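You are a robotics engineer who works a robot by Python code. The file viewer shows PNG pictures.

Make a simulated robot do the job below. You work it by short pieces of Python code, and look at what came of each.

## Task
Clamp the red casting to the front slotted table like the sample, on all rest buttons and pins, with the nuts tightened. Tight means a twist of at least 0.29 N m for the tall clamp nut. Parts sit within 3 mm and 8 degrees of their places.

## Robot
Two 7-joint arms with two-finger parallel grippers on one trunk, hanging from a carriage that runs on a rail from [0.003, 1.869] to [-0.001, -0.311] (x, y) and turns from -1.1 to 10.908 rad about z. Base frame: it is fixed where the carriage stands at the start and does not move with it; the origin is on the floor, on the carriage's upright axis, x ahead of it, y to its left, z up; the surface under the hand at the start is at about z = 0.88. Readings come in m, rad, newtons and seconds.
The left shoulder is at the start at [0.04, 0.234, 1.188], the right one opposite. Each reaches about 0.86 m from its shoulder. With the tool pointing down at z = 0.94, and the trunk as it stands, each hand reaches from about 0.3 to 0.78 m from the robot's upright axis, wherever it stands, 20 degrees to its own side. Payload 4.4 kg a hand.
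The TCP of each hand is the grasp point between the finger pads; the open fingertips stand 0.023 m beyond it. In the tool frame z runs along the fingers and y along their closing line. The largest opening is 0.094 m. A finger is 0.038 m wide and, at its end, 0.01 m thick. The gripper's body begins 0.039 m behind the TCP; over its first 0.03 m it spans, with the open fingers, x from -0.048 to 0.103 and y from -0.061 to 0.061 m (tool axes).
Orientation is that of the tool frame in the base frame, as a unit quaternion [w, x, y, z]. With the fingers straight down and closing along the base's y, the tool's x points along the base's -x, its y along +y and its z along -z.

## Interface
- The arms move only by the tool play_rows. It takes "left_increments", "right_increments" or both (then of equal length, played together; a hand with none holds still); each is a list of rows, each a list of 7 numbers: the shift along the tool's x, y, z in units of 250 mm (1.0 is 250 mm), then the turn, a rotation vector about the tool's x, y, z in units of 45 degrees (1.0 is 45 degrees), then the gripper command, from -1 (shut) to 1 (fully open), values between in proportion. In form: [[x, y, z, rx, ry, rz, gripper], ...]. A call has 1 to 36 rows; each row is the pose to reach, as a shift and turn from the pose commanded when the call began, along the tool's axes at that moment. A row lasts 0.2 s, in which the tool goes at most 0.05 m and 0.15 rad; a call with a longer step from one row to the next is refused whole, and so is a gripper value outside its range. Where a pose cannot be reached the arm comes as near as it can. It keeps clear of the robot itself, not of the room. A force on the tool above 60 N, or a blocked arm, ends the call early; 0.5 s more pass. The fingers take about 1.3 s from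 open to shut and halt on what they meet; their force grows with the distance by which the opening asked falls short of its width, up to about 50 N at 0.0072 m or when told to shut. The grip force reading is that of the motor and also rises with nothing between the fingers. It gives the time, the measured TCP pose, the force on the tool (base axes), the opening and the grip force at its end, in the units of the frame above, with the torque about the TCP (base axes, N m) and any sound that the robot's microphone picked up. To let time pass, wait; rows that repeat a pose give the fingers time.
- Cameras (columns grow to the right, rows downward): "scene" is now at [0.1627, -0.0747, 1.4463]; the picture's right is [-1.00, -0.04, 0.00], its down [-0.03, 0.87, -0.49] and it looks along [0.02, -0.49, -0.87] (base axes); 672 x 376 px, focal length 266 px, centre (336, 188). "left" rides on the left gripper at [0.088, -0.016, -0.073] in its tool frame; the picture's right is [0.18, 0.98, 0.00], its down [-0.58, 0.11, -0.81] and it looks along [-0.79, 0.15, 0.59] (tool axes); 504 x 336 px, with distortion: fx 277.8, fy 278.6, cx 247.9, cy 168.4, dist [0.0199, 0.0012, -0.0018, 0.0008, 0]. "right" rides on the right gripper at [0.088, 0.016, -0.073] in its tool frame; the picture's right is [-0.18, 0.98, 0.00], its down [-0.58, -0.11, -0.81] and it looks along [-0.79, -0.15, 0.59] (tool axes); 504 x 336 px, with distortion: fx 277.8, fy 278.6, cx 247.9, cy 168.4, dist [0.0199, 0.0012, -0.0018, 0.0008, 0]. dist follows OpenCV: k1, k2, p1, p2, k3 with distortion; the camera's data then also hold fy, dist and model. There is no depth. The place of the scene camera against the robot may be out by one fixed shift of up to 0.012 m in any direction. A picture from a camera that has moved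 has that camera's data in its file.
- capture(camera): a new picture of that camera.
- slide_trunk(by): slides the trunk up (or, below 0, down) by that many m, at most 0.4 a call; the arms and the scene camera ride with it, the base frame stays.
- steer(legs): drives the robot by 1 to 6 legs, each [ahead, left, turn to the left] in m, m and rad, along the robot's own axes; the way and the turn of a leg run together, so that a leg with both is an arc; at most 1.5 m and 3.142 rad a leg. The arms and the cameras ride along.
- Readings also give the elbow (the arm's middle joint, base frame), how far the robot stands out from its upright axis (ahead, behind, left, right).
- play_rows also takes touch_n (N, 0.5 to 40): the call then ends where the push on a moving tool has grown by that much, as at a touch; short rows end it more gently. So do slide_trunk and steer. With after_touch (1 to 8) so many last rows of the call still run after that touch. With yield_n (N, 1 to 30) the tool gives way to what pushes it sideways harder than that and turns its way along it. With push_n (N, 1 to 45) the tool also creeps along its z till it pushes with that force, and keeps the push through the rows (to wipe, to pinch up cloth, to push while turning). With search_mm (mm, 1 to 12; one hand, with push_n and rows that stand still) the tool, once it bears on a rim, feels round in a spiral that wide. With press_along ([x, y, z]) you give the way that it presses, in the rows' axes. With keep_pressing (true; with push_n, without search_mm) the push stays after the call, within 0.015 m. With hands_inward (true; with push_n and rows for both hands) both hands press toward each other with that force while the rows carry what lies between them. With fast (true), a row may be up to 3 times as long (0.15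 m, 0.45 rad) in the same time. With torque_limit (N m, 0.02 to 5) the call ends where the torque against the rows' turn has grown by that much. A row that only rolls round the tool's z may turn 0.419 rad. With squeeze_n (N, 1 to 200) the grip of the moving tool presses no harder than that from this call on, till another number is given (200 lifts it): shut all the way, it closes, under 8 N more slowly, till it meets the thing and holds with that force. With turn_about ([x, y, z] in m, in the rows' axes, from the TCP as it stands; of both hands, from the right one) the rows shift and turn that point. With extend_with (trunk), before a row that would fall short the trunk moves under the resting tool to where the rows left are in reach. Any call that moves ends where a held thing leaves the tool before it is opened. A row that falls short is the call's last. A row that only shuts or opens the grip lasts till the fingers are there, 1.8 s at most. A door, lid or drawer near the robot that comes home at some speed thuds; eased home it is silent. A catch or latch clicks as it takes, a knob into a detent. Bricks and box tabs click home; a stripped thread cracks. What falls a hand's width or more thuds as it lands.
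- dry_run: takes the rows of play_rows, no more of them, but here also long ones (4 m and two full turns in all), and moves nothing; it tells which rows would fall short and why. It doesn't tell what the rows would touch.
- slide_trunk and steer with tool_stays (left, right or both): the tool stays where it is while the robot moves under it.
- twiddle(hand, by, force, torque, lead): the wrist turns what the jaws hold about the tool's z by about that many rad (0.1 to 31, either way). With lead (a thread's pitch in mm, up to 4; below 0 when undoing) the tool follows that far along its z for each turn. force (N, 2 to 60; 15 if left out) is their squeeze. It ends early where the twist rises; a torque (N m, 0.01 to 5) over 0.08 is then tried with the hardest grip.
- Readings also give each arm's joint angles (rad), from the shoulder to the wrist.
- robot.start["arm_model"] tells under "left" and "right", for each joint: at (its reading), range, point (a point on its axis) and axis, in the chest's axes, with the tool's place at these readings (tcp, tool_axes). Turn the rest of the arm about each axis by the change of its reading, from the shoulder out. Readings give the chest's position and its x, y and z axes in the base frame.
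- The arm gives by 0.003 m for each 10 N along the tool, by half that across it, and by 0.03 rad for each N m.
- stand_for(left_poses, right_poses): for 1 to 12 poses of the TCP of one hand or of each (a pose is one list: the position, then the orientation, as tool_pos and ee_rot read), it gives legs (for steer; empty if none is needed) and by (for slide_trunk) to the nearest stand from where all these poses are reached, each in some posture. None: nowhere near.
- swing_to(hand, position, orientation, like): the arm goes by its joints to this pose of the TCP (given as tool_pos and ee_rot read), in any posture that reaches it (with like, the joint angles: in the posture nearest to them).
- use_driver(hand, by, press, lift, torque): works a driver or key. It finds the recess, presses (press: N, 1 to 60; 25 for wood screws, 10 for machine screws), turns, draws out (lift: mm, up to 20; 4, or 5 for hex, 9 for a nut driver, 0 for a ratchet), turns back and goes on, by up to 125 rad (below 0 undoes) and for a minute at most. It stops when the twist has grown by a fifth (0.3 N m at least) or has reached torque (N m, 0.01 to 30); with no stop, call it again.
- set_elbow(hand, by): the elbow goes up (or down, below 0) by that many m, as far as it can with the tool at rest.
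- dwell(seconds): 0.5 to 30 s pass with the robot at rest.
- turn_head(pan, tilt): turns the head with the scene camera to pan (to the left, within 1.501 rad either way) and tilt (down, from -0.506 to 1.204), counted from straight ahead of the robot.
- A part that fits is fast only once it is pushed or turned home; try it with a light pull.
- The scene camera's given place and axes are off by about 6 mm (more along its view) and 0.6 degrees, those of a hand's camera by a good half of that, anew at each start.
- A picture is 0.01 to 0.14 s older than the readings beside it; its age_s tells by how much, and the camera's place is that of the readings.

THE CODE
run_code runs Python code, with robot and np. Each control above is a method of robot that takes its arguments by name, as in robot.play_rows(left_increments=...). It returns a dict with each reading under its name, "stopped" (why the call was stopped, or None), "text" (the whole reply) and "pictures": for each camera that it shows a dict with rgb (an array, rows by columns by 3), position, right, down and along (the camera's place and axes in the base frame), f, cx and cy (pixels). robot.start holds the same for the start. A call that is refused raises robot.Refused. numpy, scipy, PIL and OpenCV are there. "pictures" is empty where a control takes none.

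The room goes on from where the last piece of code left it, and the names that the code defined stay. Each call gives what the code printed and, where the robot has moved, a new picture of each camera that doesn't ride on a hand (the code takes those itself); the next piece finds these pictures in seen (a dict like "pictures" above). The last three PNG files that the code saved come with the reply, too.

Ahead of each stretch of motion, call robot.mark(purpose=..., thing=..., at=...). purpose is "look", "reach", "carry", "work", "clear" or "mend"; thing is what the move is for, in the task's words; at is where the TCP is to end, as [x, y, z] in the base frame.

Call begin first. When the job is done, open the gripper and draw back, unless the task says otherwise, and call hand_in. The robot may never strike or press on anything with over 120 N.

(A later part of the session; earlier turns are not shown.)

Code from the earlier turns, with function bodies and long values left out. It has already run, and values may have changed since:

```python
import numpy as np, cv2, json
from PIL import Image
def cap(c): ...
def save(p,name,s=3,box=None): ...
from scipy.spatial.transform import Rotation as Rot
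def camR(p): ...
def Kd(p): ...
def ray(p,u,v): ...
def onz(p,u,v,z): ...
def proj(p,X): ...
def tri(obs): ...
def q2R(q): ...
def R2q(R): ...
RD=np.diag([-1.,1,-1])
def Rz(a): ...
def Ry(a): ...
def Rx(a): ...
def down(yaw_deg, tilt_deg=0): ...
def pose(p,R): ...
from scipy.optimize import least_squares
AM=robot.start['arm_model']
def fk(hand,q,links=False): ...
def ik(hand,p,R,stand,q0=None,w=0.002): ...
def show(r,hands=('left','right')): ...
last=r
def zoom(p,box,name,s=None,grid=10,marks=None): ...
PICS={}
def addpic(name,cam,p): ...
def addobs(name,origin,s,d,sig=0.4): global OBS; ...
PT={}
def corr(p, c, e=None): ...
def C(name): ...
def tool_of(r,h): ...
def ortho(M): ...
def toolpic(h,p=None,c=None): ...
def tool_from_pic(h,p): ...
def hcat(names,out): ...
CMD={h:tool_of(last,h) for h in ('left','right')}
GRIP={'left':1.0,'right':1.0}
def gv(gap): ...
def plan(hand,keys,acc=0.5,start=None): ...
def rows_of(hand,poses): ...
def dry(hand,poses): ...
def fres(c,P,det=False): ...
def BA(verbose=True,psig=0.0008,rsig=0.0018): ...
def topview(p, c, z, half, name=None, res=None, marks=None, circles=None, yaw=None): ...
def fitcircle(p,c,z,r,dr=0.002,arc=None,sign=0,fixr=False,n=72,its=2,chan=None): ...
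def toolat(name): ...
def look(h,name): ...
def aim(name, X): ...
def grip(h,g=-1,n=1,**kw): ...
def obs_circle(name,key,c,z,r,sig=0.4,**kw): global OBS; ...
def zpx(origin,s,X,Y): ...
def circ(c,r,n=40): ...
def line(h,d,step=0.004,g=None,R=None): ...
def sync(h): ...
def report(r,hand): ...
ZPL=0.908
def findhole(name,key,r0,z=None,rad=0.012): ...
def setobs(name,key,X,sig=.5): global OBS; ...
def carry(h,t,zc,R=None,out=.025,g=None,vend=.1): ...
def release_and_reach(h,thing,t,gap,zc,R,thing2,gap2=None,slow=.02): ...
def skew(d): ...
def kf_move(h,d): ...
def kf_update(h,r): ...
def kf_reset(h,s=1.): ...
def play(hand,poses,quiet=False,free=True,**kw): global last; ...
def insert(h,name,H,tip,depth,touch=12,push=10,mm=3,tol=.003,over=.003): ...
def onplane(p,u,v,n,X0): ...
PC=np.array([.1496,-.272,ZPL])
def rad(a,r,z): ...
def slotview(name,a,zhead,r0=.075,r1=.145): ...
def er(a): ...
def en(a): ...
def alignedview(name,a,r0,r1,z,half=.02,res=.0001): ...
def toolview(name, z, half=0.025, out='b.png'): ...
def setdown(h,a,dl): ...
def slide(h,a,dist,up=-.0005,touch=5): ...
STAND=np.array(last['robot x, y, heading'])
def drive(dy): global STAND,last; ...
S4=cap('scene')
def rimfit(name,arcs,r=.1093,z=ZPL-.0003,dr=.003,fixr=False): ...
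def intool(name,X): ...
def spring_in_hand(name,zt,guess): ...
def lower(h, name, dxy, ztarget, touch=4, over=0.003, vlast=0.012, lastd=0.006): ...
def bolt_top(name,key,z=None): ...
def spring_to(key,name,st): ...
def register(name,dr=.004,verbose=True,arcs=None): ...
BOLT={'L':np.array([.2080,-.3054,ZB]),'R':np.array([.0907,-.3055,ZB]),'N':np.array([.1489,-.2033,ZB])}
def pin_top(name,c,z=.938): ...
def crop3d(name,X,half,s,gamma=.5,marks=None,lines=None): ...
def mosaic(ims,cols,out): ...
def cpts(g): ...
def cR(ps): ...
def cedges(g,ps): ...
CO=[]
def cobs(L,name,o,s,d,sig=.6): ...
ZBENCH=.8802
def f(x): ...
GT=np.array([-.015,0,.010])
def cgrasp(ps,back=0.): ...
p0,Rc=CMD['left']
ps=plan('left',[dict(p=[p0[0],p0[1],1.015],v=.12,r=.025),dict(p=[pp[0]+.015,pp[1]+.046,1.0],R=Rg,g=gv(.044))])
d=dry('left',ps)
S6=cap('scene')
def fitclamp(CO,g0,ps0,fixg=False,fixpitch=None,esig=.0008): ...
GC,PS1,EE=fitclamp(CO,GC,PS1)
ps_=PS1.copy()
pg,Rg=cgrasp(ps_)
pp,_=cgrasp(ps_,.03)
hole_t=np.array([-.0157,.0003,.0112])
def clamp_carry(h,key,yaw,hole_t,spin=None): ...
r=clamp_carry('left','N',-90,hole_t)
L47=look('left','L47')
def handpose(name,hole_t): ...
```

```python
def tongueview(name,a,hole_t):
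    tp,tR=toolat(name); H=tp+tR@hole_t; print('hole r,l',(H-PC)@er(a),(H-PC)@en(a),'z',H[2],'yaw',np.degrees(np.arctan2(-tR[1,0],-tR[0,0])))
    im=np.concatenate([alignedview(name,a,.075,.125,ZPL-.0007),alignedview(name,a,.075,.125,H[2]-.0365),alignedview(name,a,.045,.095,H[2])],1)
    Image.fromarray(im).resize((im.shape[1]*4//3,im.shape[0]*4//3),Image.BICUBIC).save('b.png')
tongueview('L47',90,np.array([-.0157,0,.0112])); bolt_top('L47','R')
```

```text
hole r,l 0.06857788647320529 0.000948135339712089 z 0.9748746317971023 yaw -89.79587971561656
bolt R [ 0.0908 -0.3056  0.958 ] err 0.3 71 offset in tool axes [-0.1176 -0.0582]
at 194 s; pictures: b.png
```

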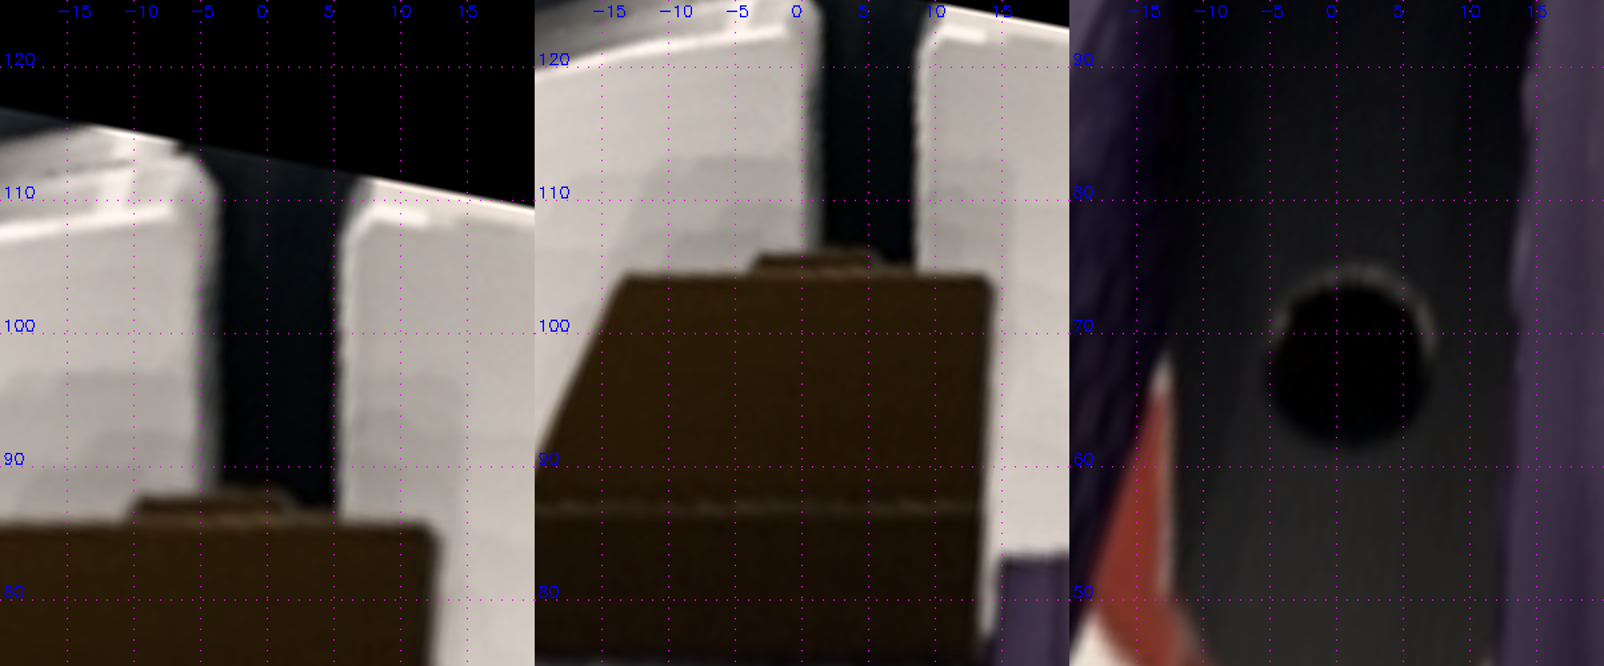

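```python
c=CMD['left'][0]+[.0006,.0001,0]
r=play('left',plan('left',[dict(p=c-[0,0,.003],v=.012,r=0),dict(p=c-[0,0,.013],v=.014,r=0),dict(p=c-[0,0,.028],v=.025,r=0),dict(p=c-[0,0,.038],v=.01)]),touch_n=9,free=False)
L48=look('left','L48'); register('L48'); zoom(L48,(0,0,504,240),'a.png',s=3)
```

```text
left t 197.9 stop: stopped in row 14 (left hand): the force on the tool changed by as much as was asked; the commanded pose now lies on the row's line, as far along as the tool got | pos [ 0.1505 -0.1899  0.9538] meas-cmd mm [ 1.2 -2.2  0. ] rot mrad [-2.5  0.2  2.4] | F [0.3, 0.0, -0.7] T [0.03, 0.0, -0.04] gap 0.0276 grip 49.7 j7 1.351
L48 shift mm [-0.19 -0.41 -0.51] n 133 res mm 0.1 tool [ 0.1494 -0.1896  0.953 ]
at 198 s; pictures: scene, a.png
```

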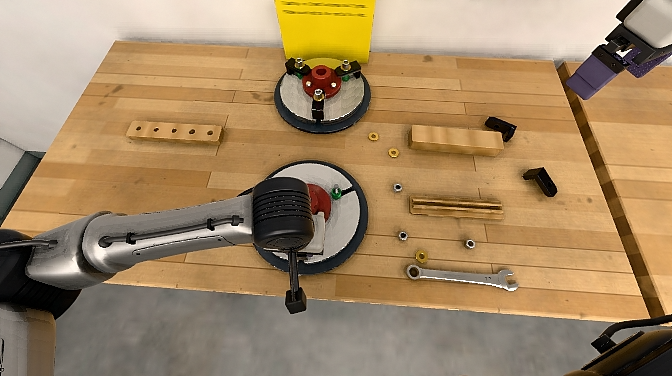

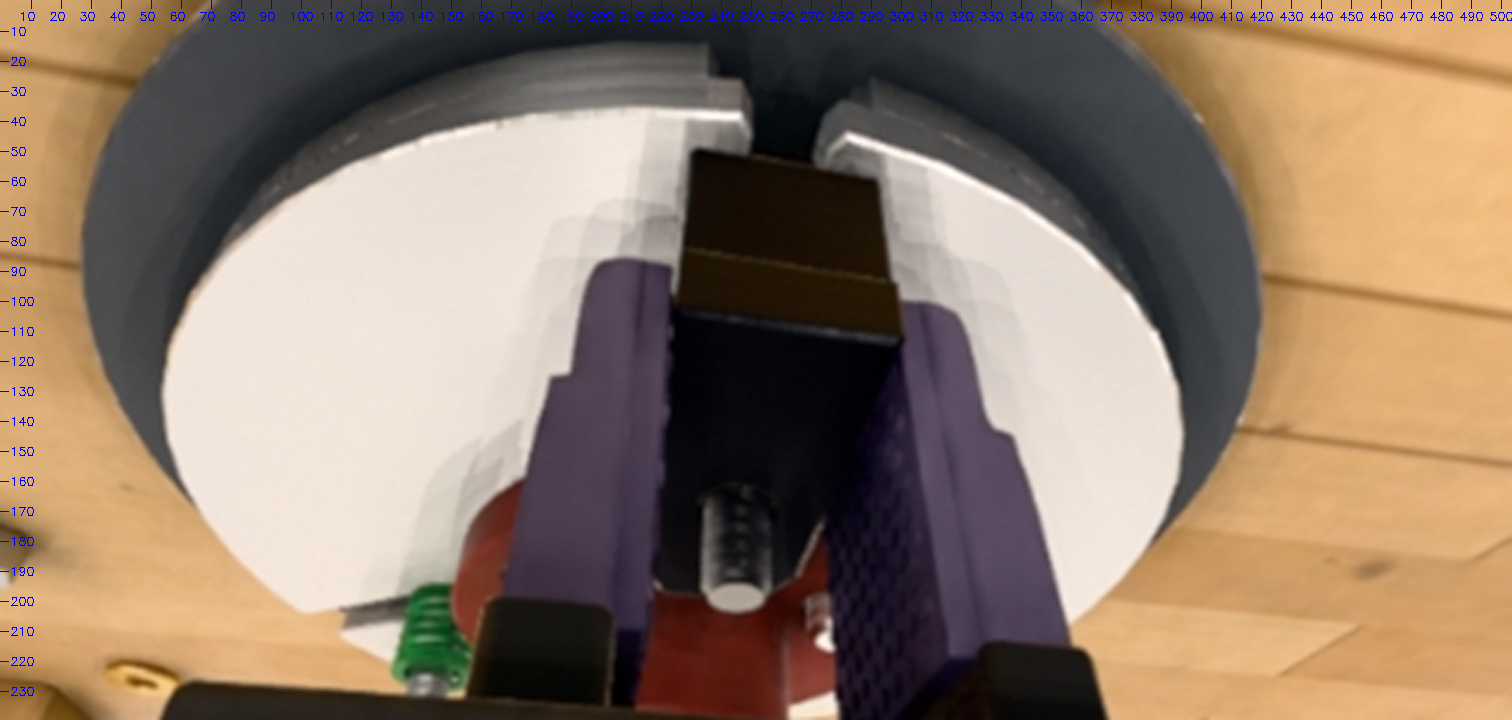

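```python
mosaic([crop3d(n,[-.30,-.526,.897],25,14,gamma=.45) for n in ('S4','S1','S0','S6')],2,'a.png')
mosaic([crop3d(n,[-.368,-.38,.897],25,14,gamma=.45) for n in ('S4','S1','S5','S6')],2,'b.png')
Rn=look('right','R2'); save(Rn,'c.png',2)
```

```text
at 198 s; pictures: a.png, b.png, c.png
```

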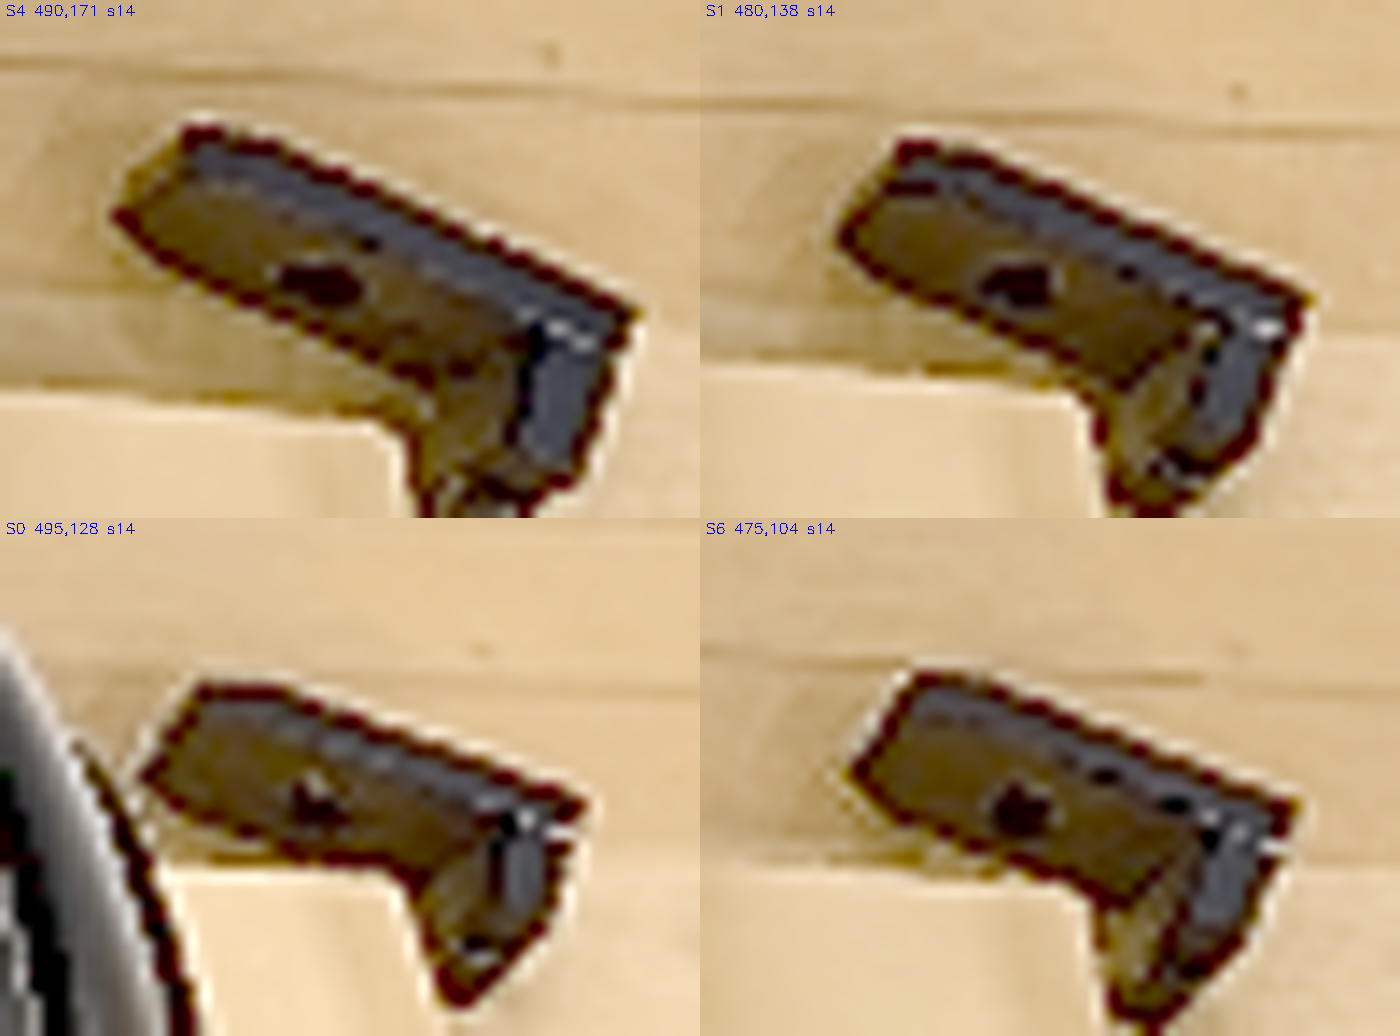

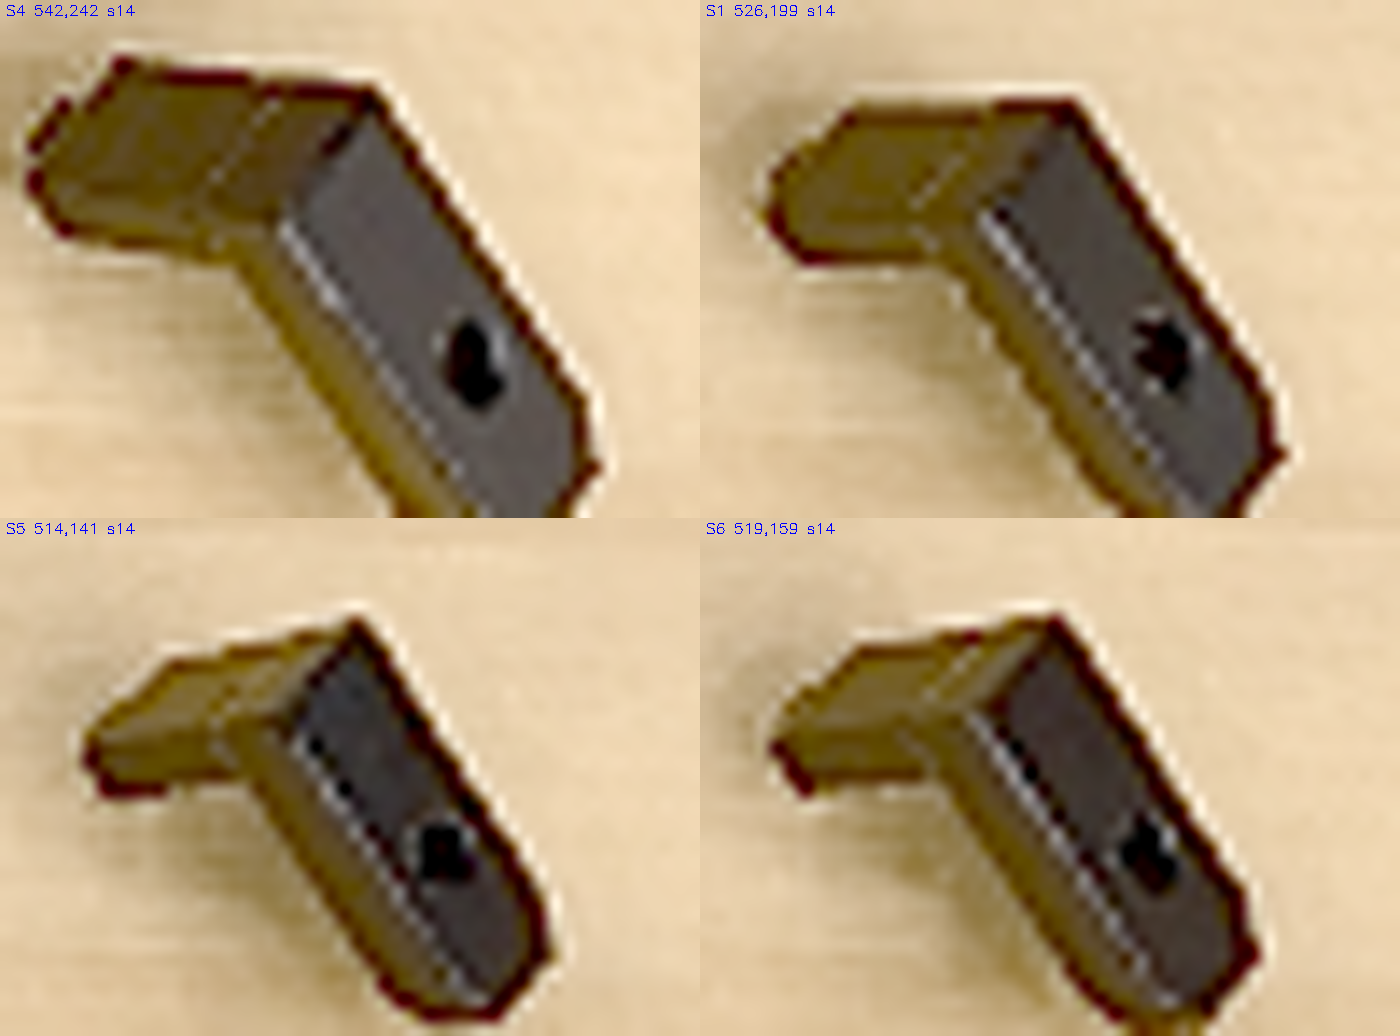

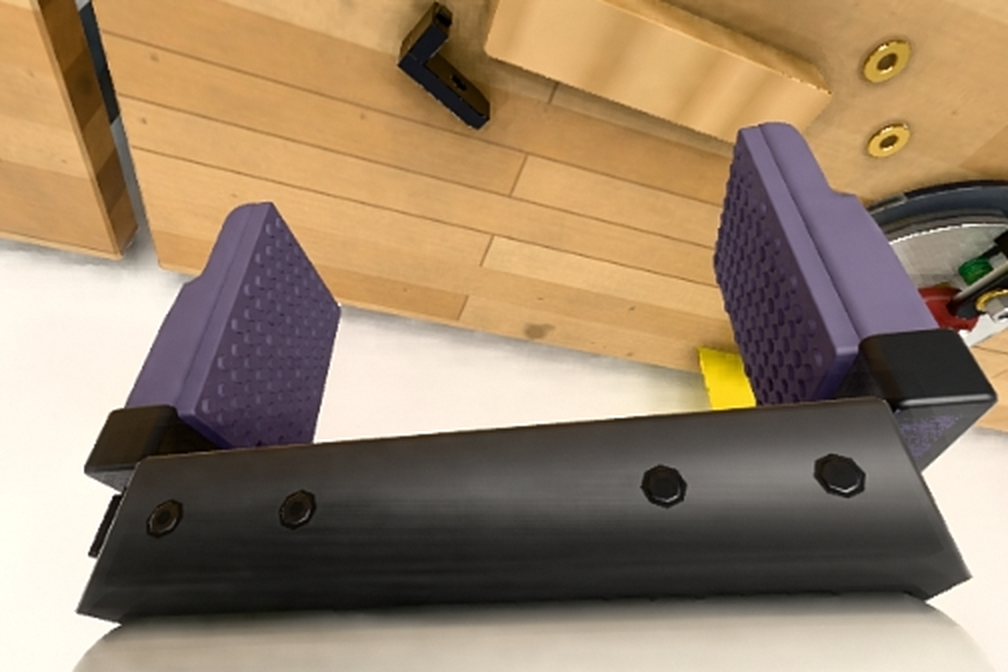

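```python
GC=np.array([.0267,.0375,.0275,.0105,.0222,.0098,.017,.0098])
CO3=[]
cobs(CO3,'S4',(542,242),14,dict(tbp=(375,88),tbm=(278,222),hole=(478,365),hbp=(120,58),hbm=(25,185),hfm=(62,236),inm=(235,265),ttp=(600,468),tcp=(588,400)))
cobs(CO3,'S1',(526,199),14,dict(tbp=(375,100),tbm=(278,215),hole=(465,350),hbp=(150,108),hbm=(62,215),hfm=(100,263),inm=(242,265),ttp=(585,455),tcp=(572,392)))
cobs(CO3,'S5',(514,141),14,dict(tbp=(360,98),tbm=(286,220),hole=(442,334),hbp=(170,143),hbm=(82,235),hfm=(103,281),inm=(243,258),ttp=(553,437),ttm=(495,503),btm=(408,497)))
cobs(CO3,'S6',(519,159),14,dict(tbp=(358,96),tbm=(265,195),hole=(448,337),hbp=(158,132),hbm=(68,228),hfm=(103,278),inm=(232,262),ttp=(560,435)))
_,PS3,EE=fitclamp(CO3,GC,np.array([-.375,-.37,.9015,2.1,.448,0]),fixg=True,fixpitch=np.radians(25.7),esig=.0015); print(EE)
_cp=cpts
def cpts(g,_cp=_cp):
    d=_cp(g); d['holeb']=np.array([0,0,-g[3]]); return d
CO2=[]
cobs(CO2,'S4',(490,171),14,dict(tbp=(640,310),ttp=(195,125),btm=(110,215),holeb=(322,284),hbp=(578,488),hfp=(505,450),inp=(535,335),inm=(425,385)))
cobs(CO2,'S1',(480,138),14,dict(tbp=(612,298),ttp=(200,142),btm=(135,238),holeb=(322,285),hbp=(552,450),inp=(515,320),inm=(420,392)))
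cobs(CO2,'S0',(495,128),14,dict(tbp=(590,282),ttp=(200,165),btm=(138,258),holeb=(320,283),hbp=(552,405),inp=(505,300),hbm=(465,492)))
cobs(CO2,'S6',(475,104),14,dict(tbp=(600,287),ttp=(218,155),btm=(145,255),holeb=(322,293),hbp=(543,425),inp=(510,315)))
def fitside(CO,x0,esig=.0015):
    pn=sorted({o[0] for o in CO}); CP={n:C(n) for n in pn}; P=cpts(GC)
    mk=lambda x:np.array([x[0],x[1],ZBENCH+.014,x[2],0,np.pi/2])
    def f(x):
        ps=mk(x); R=cR(ps); res=[]
        for i,n in enumerate(pn):
            oo=[o for o in CO if o[0]==n]; e=x[3+3*i:6+3*i]
            d=proj(CP[n],[R@P[o[1]]+ps[:3]+e for o in oo])-np.array([o[2:4] for o in oo]); res+=[d.ravel()/oo[0][4],e/esig]
        return np.concatenate(res)
    s=least_squares(f,np.r_[x0,np.zeros(3*len(pn))],loss='soft_l1',x_scale=1e-3); ps=mk(s.x)
    print('pose',ps[:3],np.degrees(ps[3:]),'cost',round(s.cost,1),len(s.fun)); return ps,{n:s.x[3+3*i:6+3*i] for i,n in enumerate(pn)}
PS2,EE=fitside(CO2,[-.295,-.535,-.55]); print(EE)
Image.fromarray(crop3d('R2',[-.29,-.5,.897],70,9,gamma=.6,lines=cedges(GC,PS2))).save('a.png')
zoom(S4,(400,175,540,320),'b.png')
zoom(PICS['R2'][1],(230,0,470,90),'c.png')
```

```text
geo [26.7 37.5 27.5 10.5 22.2  9.8 17.   9.8] pose [-0.3746 -0.3673  0.9012] [136.0311  25.6596   0.    ] cost 11.8 94
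{'S1': array([-0.0001,  0.0003,  0.0001]), 'S4': array([-0.0002,  0.0002,  0.0004]), 'S5': array([ 0.0001, -0.0003, -0.0001]), 'S6': array([ 0.0002, -0.0002, -0.0001])}
pose [-0.298  -0.5349  0.8942] [-28.0496   0.      90.    ] cost 10.8 68
{'S0': array([ 0.    , -0.0001,  0.0001]), 'S1': array([-0.0001,  0.0003, -0.0001]), 'S4': array([ 0.0001, -0.0002,  0.0001]), 'S6': array([-0.    , -0.    ,  0.0001])}
at 198 s; pictures: a.png, b.png, c.png
```

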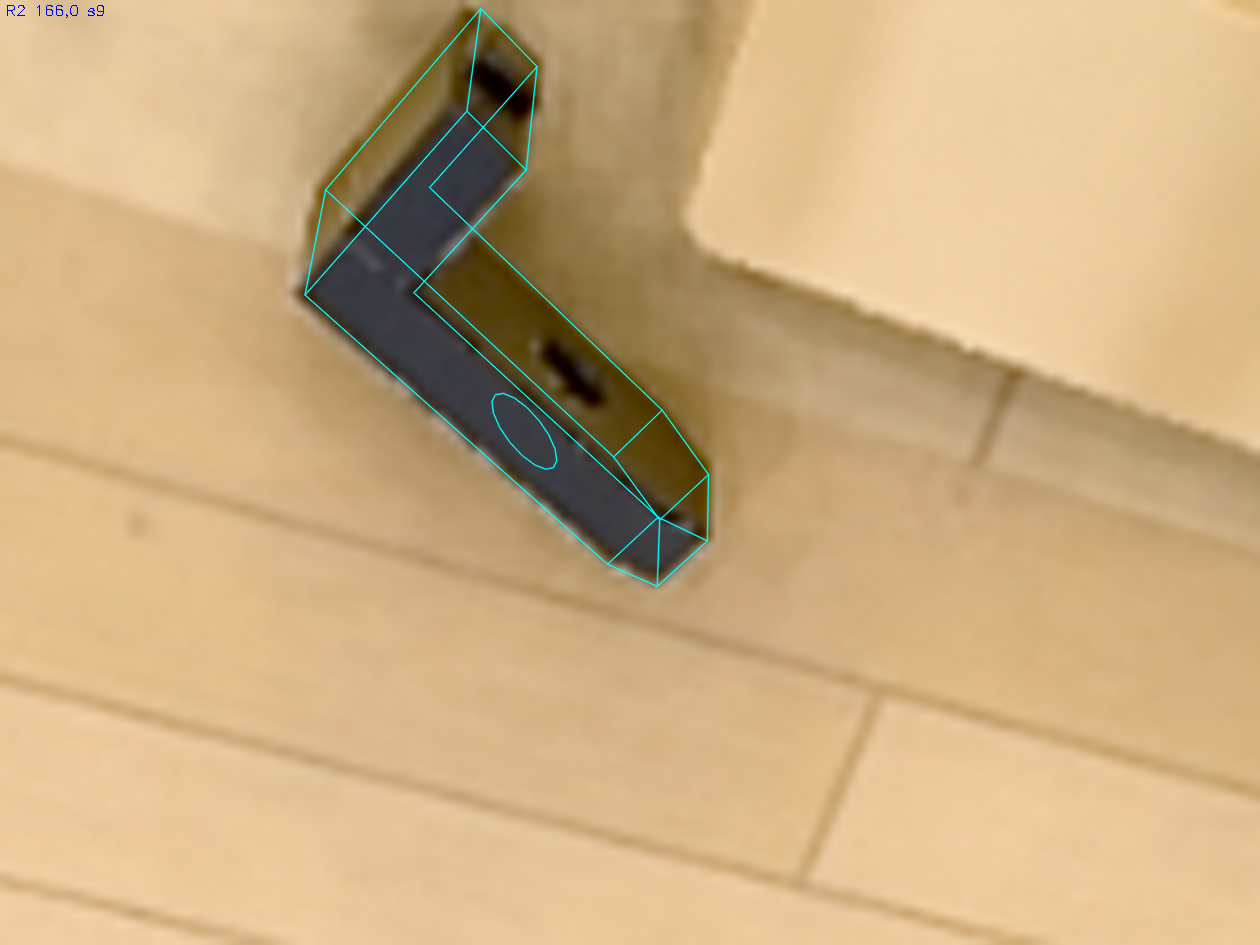

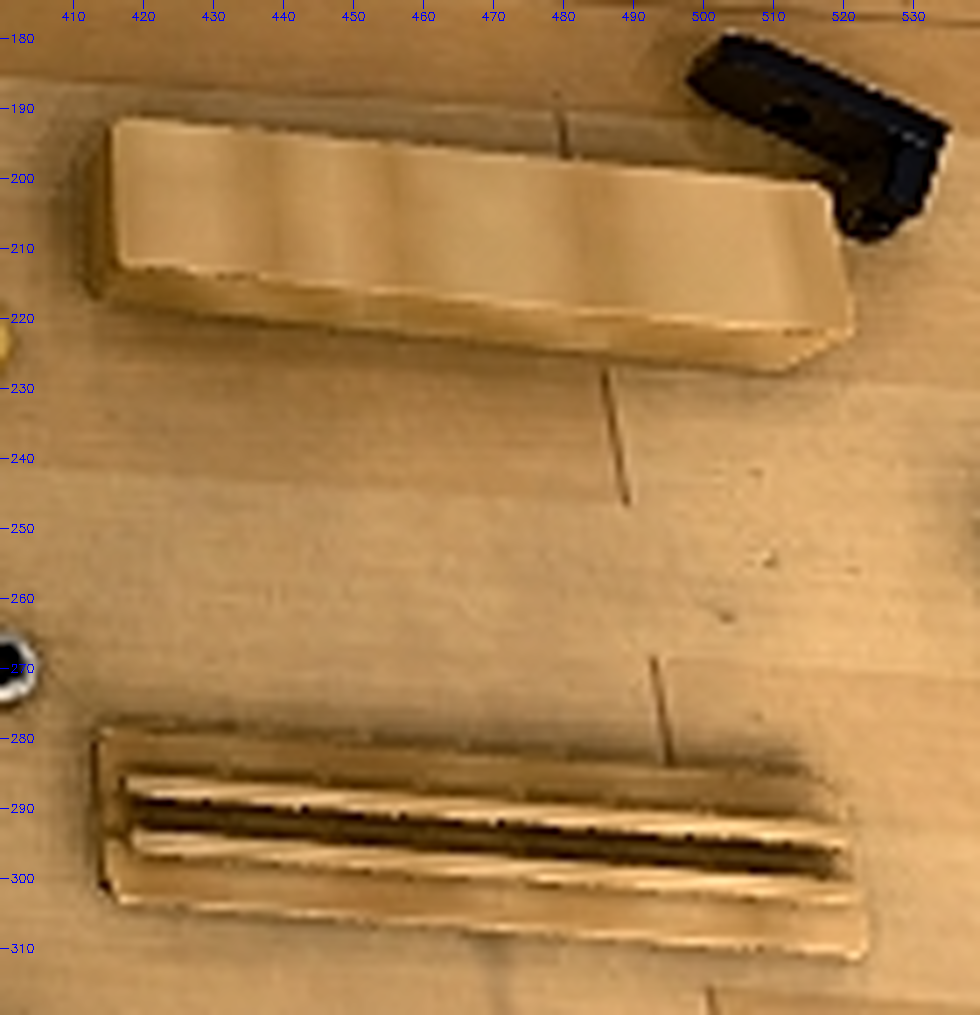

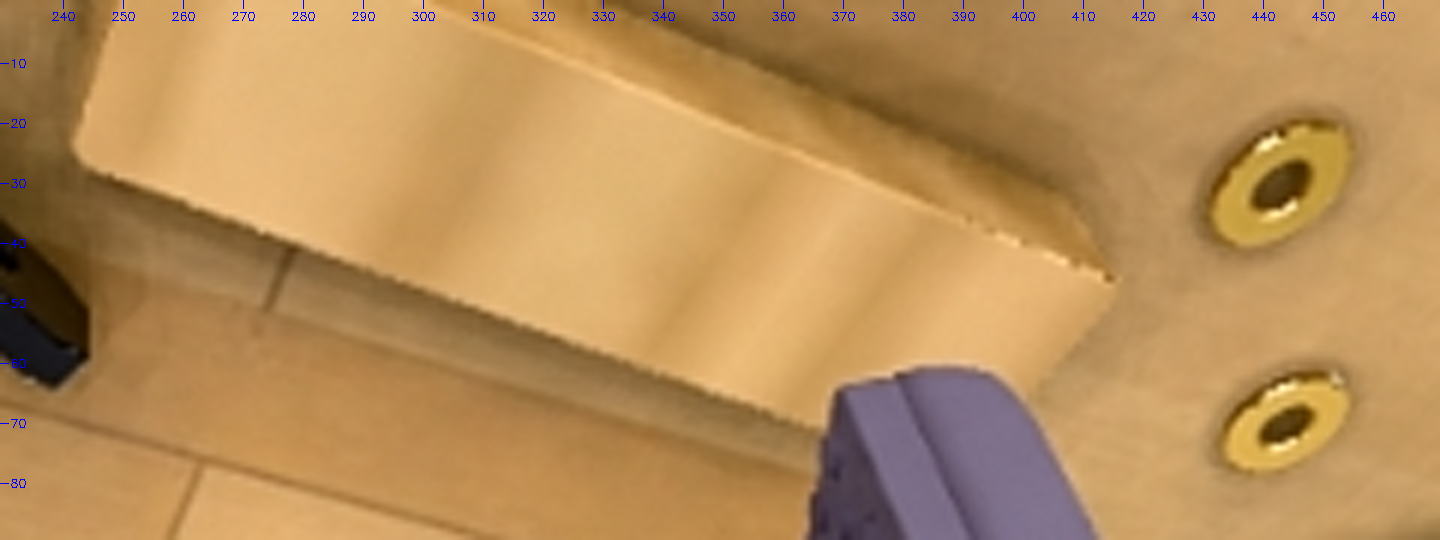

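```python
print(tri([(C('S4'),*zpx((400,175),7,832,184)),(C('R2'),*zpx((230,0),6,68,162))]))
print(tri([(C('S4'),*zpx((400,175),7,119,266)),(C('R2'),*zpx((230,0),6,1122,281))]))
b=onz(C('S4'),*zpx((400,175),7,792,371),ZBENCH); print(b,onplane(C('S4'),*zpx((400,175),7,857,333),[1,0,0],b),onplane(C('S4'),*zpx((400,175),7,857,333),[0,1,0],b))
b=onz(C('R2'),*zpx((230,0),6,1065,195),ZBENCH); print(b,onplane(C('R2'),*zpx((230,0),6,1118,281),[0,1,0],b))
for k,XY in (('w2',(1281,184)),('w1',(1287,423))): print(k,onz(C('R2'),*zpx((230,0),6,*XY),.883),PT[k])
ST=(STAND[1],STAND[2],1.187); Q0=np.array([1.25,.3,1.4,1.8,1.25,-1.6,1.0]); print(last['right_joint angles'])
for s in (1,-1):
    p,T=fk('right',np.array([1.25,.3,s*1.4,1.8,s*1.25,-1.6,1.0])); print(s,p,T[:,2])
    p,T=fk('right',np.array([1.25,.3,s*1.4,1.8,-s*1.25,-1.6,1.0])); print(s,p,T[:,2])
```

```text
(array([-0.2872, -0.4925,  0.9155]), [array([-0. ,  0.1]), array([-0.1,  0.2])])
(array([-0.0771, -0.4539,  0.9128]), [array([-0. ,  0.1]), array([-0.1,  0.2])])
[-0.2869 -0.4462  0.8802] [-0.2869 -0.4482  0.912 ] [-0.2831 -0.4462  0.9174]
[-0.0781 -0.4537  0.8802] [-0.0784 -0.4537  0.9134]
w2 [-0.0389 -0.438   0.883 ] [-0.0376 -0.4376  0.884 ]
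w1 [ 0.0104 -0.482   0.883 ] [ 0.0108 -0.4822  0.884 ]
[-0.426, 1.52, 0.89, 1.995, 1.726, -2.012, 0.426]
1 [ 0.3605 -0.6633  0.118 ] [0.6146 0.0206 0.7886]
1 [ 0.2503 -0.7133 -0.1646] [-0.0654 -0.2875 -0.9556]
-1 [ 0.5461 -0.0308  0.0564] [ 0.5481 -0.2058  0.8107]
-1 [ 0.4653  0.0191 -0.236 ] [ 0.0491  0.1022 -0.9936]
at 198 s; pictures: none, as the robot has not moved
```

```python
def ikm(h,p,R,name='',seed=None):
    best=[]
    for j7 in (-2.2,0,2.2):
        q0=np.array([1.2,.8,-1.2,1.9,1.25,-1.6,j7]) if seed is None else np.r_[seed[:6],j7]
        q,e,er_,el=ik(h,p,R,ST,q0=q0)
        if e<.002 and er_<.01 and not any(abs(q[6]-b[0][6])<1 for b in best): best.append((q,el))
    for q,el in best: print(name,np.round(q,2),'elbow',np.round(el,2))
    if not best: print(name,'NONE',np.round(q,2),round(e,4))
    return best
pg3,Rg3=cgrasp(PS3); ikm('right',pg3,Rg3,'c3 heel side')
ikm('right',pg3,Rg3@Rz(np.pi),'c3 toe side')
ikm('right',pg3,down(136-180),'c3 toe side vertical')
ikm('right',rad(-30,.084,.96),down(150),'place L'); ikm('right',rad(210,.084,.96),down(30),'place R')
for k in ('w1','w2','w3','n1','n2','n3'): ikm('right',np.r_[PT[k][:2],.905],down(-62),k)
for k in 'LRN': ikm('right',BOLT[k]+[0,0,.01],down(-62),'bolt '+k)
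pp3,_=cgrasp(PS3,.06)
ps=plan('right',[dict(p=pp3+[0,0,.03],R=down(136),spin=198),dict(p=pp3,R=Rg3),dict(p=pg3)]); d=dry('right',ps)
ps=plan('right',[dict(p=pp3+[0,0,.03],R=down(136),spin=-162),dict(p=pp3,R=Rg3),dict(p=pg3)]); d=dry('right',ps)
```

```text
c3 heel side [-0.09  2.13 -1.01  2.12  0.77  0.1  -2.35] elbow [-0.47 -0.2   1.36]
c3 heel side [ 1.26  2.   -1.78  2.12  1.55 -0.64  2.87] elbow [-0.56 -0.08  1.22]
c3 toe side [ 1.26  2.   -1.78  2.12  1.55 -0.64 -0.27] elbow [-0.56 -0.08  1.22]
c3 toe side vertical [ 1.1   1.84 -1.55  2.08  1.46 -1.14 -0.05] elbow [-0.55 -0.14  1.22]
place L [ 1.25  0.3  -1.34  1.71  1.28 -1.74 -2.36] elbow [-0.1  -0.37  1.08]
place R [ 1.18  0.68 -1.3   2.11  1.32 -1.74 -0.24] elbow [-0.24 -0.38  1.08]
w1 [ 1.96  0.57 -2.57  1.67 -1.22  0.8  -2.36] elbow [-0.21 -0.38  1.29]
w1 [ 1.11  0.81 -1.24  1.67  1.26 -1.59  0.8 ] elbow [-0.29 -0.36  1.07]
w2 [ 2.    0.74 -2.57  1.9  -1.44  0.83 -2.2 ] elbow [-0.27 -0.37  1.28]
w2 [ 1.06  0.97 -1.25  1.9   1.27 -1.56  0.88] elbow [-0.35 -0.34  1.08]
w3 NONE [ 0.86  1.05 -1.34  2.51  1.16 -1.63  1.41] 0.0302
n1 [ 1.02  1.03 -1.31  2.22  1.22 -1.57  1.15] elbow [-0.37 -0.33  1.08]
n2 [ 0.97  0.99 -1.4   2.51  1.11 -1.63  1.47] elbow [-0.36 -0.33  1.06]
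n3 NONE [ 0.82  1.49 -1.36  2.51  1.2  -1.31  1.05] 0.0285
bolt L [ 2.19 -0.08 -2.57  1.78 -0.77  0.62 -2.07] elbow [-0.   -0.28  1.38]
bolt L [ 1.25  0.33 -1.33  1.78  1.3  -1.75  1.38] elbow [-0.11 -0.37  1.08]
bolt R [ 1.2   0.63 -1.31  2.11  1.33 -1.75  1.41] elbow [-0.22 -0.38  1.08]
bolt N [ 1.22  0.37 -1.39  2.16  1.32 -1.79  1.73] elbow [-0.12 -0.37  1.07]
dry 32 right hand would fall short: row 25, 26, 27, 28, 29, 30, 31, 32 (row 25: joint 1, 7 at its end (1 is at the shoulder); short by 0.004 m and 0.07 rad; another posture of the arm reaches the last pose; with extend_with the robot looks for a place from which the rows are in reach)
dry 28 every row is in reach
at 198 s; pictures: scene
```

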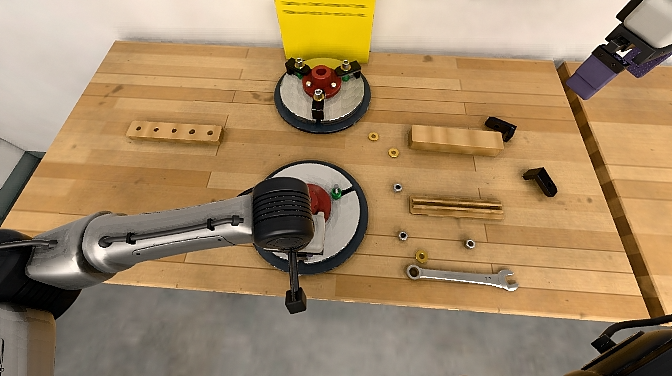

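```python
def play2(pl,pr):
    global last
    n=max(len(pl),len(pr)); pl=pl+[pl[-1]]*(n-len(pl)); pr=pr+[pr[-1]]*(n-len(pr)); assert n<=36
    kw=dict(left_increments=rows_of('left',pl),right_increments=rows_of('right',pr))
    d=robot.dry_run(**kw); print(d['text']); assert 'every row' in d['text']
    r=robot.play_rows(**kw); last=r
    for h,ps in (('left',pl),('right',pr)):
        c0=CMD[h]; CMD[h]=(np.array(ps[-1][0]),ps[-1][1]); GRIP[h]=ps[-1][2]; kf_move(h,CMD[h][0]-c0[0])
        if r['stopped']: sync(h); kf_reset(h)
        report(r,h); kf_update(h,r)
    return r
robot.mark(purpose='clear',thing='clamp',at=[.42,-.2,1.08])
grip('left',gv(.042),quiet=True,free=False)
Rg3t=Rg3@Rz(np.pi); pp3,_=cgrasp(PS3,.05)
robot.mark(purpose='reach',thing='clamp',at=[float(x) for x in pg3])
p0=CMD['left'][0]
pl=plan('left',[dict(p=[p0[0],p0[1],1.03],v=.12,r=.04),dict(p=[.42,-.2,1.08],R=down(-62))])
pr=plan('right',[dict(p=cgrasp(PS3,.10)[0],R=Rg3t,g=gv(.046),r=.03),dict(p=pp3,v=.1)])
r=play2(pl,pr); print(r['right_joint angles'],r['right_elbow'])
R3=look('right','R3'); print(toolat('R3')[0],pp3)
Image.fromarray(crop3d('R3',PS3[:3],110,6,lines=cedges(GC,PS3))).save('a.png')
S7=cap('scene'); addpic('S7','scene',S7)
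```

```text
every row is in reach
left t 201.4 stop: None | pos [ 0.4208 -0.2005  1.0802] meas-cmd mm [ 0.8 -0.5  0.2] rot mrad [1.  1.7 2.6] | F [-0.2, -1.1, 0.9] T [0.0, -0.01, 0.04] gap 0.0426 grip 0.0 j7 1.112
right t 201.4 stop: None | pos [-0.3814 -0.3607  0.9618] meas-cmd mm [ 2.2 -2.  -0. ] rot mrad [-0.9  2.2 -0.6] | F [-0.5, 1.0, -0.9] T [0.01, 0.0, 0.02] gap 0.0463 grip 0.0 j7 -0.408
[-0.761, 0.78, 1.063, 2.171, 1.353, -1.552, -0.408] [-0.513, -0.0157, 0.9949]
[-0.3813 -0.3622  0.9619] [-0.3836 -0.3587  0.9618]
at 201 s; pictures: scene, a.png
```

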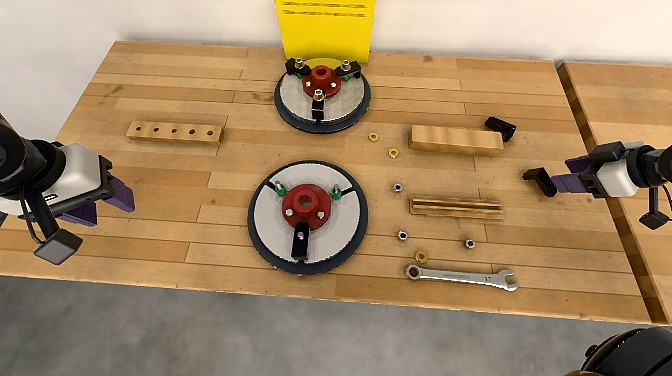

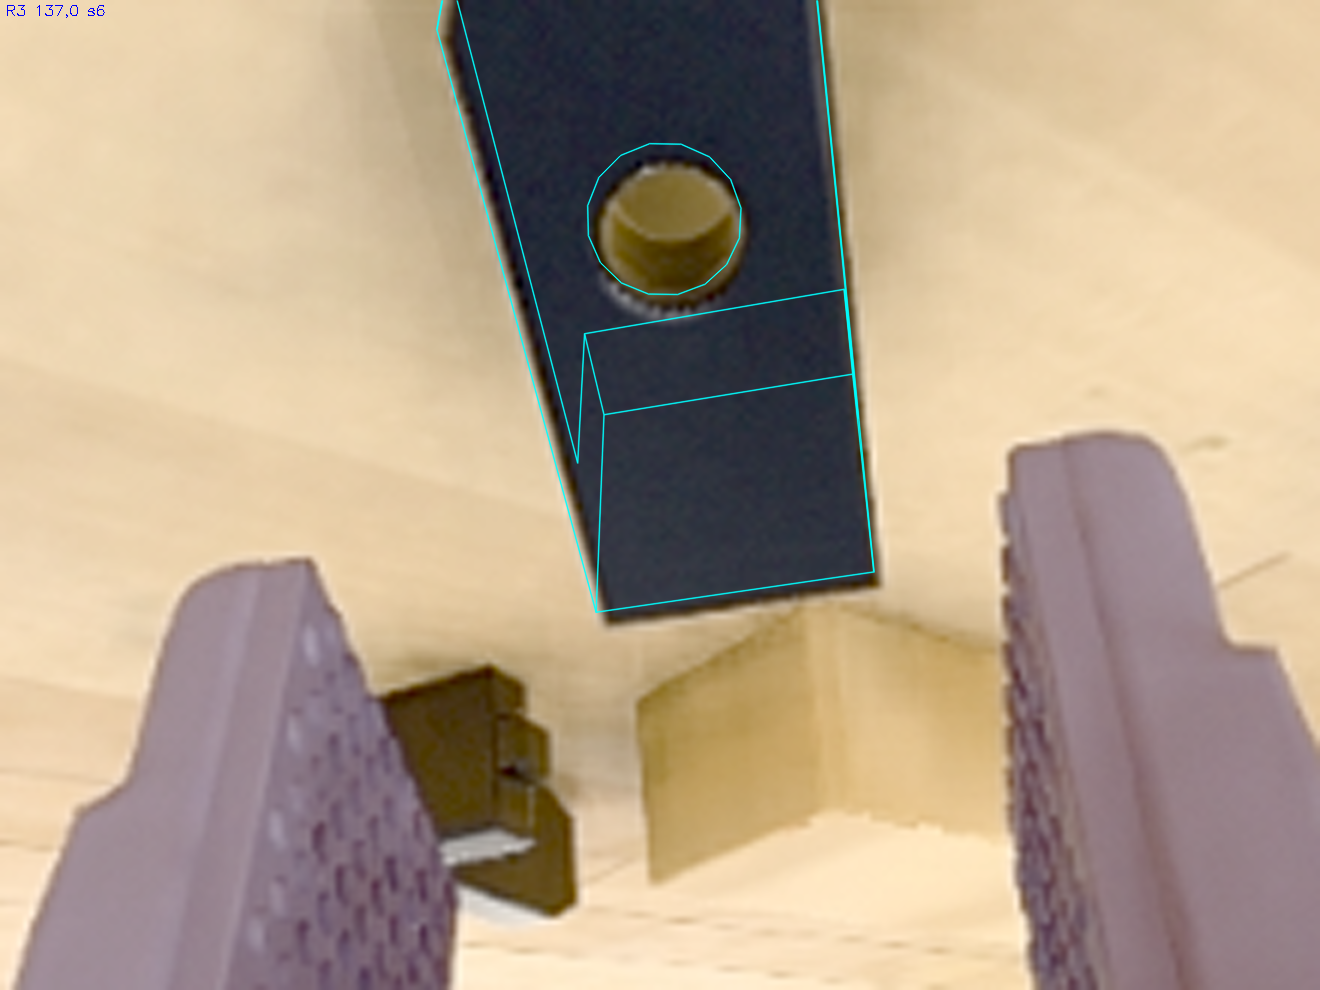

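```python
def jac(h,q):
    m=AM[h]; R=np.eye(3); t=np.zeros(3); A=[];Cc=[]
    for i in range(7):
        a=np.array(m['axis'][i]); a=a/np.linalg.norm(a); c=np.array(m['point'][i]); A.append(R@a); Cc.append(R@c+t)
        Ri=Rot.from_rotvec(a*(q[i]-m['at'][i])).as_matrix(); t=R@(c-Ri@c)+t; R=R@Ri
    p=R@np.array(m['tcp'])+t; T=R@np.array(m['tool_axes']).T
    return p,T,np.array([np.r_[np.cross(a,p-c),a] for a,c in zip(A,Cc)]).T,Cc
def simpath(h,q,poses,st=None,every=3):
    y0,hd,cz=st or ST; lo,hi=np.array(AM[h]['range']).T; q=np.array(q,float); out=[]
    for k,(p,R,_) in enumerate(poses):
        pc=Rz(hd).T@(p-[0,y0,cz]); Rc=Rz(hd).T@R
        for it in range(25):
            pp,T,J,Cc=jac(h,q); e=np.r_[pc-pp,Rot.from_matrix(Rc@T.T).as_rotvec()]*.35
            free=np.ones(7,bool)
            for _ in range(3):
                Jf=J*free; dq=Jf.T@np.linalg.solve(Jf@Jf.T+1e-5*np.eye(6),e); bad=((q+dq>hi)|(q+dq<lo))&free
                if not bad.any(): break
                free&=~bad
            q=np.clip(q+dq,lo,hi)
        out.append((q.copy(),Rz(hd)@Cc[3]+[0,y0,cz],np.linalg.norm(e[:3])/.35))
    for q_,el,e in out[::-every][::-1]: print('   q',np.round(q_,2),'elbow',np.round(el,3),'err',round(e,4))
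    return out[-1][0]
simpath('right',[-0.426,1.52,0.89,1.995,1.726,-2.0,0.426],pr)
hole_t=np.array([.015,0,.010]); t=BOLT['L']+[0,0,.0175]-down(-30)@hole_t
pth=plan('right',[dict(p=pg3),dict(p=[pg3[0],pg3[1],1.035],v=.15,r=.045),dict(p=[t[0],t[1],1.035],R=down(-30),r=.022),dict(p=t,v=.06)])
print('from now'); simpath('right',last['right_joint angles'],pth); dry('right',pth)
```

```text
q [-0.47  1.18  1.01  2.15  1.52 -2.    0.15] elbow [-0.522 -0.153  1.074] err 0.0
   q [-0.54  0.74  1.15  2.19  1.36 -1.85 -0.42] elbow [-0.487 -0.041  0.959] err 0.0
   q [-0.53  0.68  1.04  2.16  1.26 -1.76 -0.47] elbow [-0.475 -0.03   0.943] err 0.0
from now
   q [-0.72  0.82  0.99  2.15  1.33 -1.52 -0.37] elbow [-0.514 -0.031  0.999] err 0.0
   q [-0.7   0.96  1.09  2.25  1.45 -1.65 -0.18] elbow [-0.527 -0.072  1.03 ] err 0.0
   q [-0.64  1.31  0.78  2.43  1.42 -1.5   0.28] elbow [-0.527 -0.168  1.113] err 0.0
   q [-0.78  1.98  0.68  2.42  1.48 -1.1   0.74] elbow [-0.424 -0.296  1.288] err 0.0
   q [-0.96  2.45  0.86  2.23  1.66 -1.    0.89] elbow [-0.264 -0.355  1.343] err 0.0
   q [-1.1   2.57  1.09  2.06  1.81 -1.18  0.8 ] elbow [-0.21  -0.371  1.324] err 0.0699
   q [-1.1   2.57  1.09  2.04  1.84 -1.2   0.75] elbow [-0.21  -0.371  1.324] err 0.1285
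   q [-1.1   2.57  1.03  2.06  1.81 -1.14  0.76] elbow [-0.211 -0.371  1.323] err 0.1393
dry 24 right hand would fall short: row 17, 18, 19, 20, 21, 22, 23, 24 (row 17: joint 1, 2 at its end (1 is at the shoulder); short by 0.016 m and 0.017 rad; another posture of the arm reaches the last pose; with extend_with the robot looks for a place from which the rows are in reach)
at 201 s; pictures: scene
```

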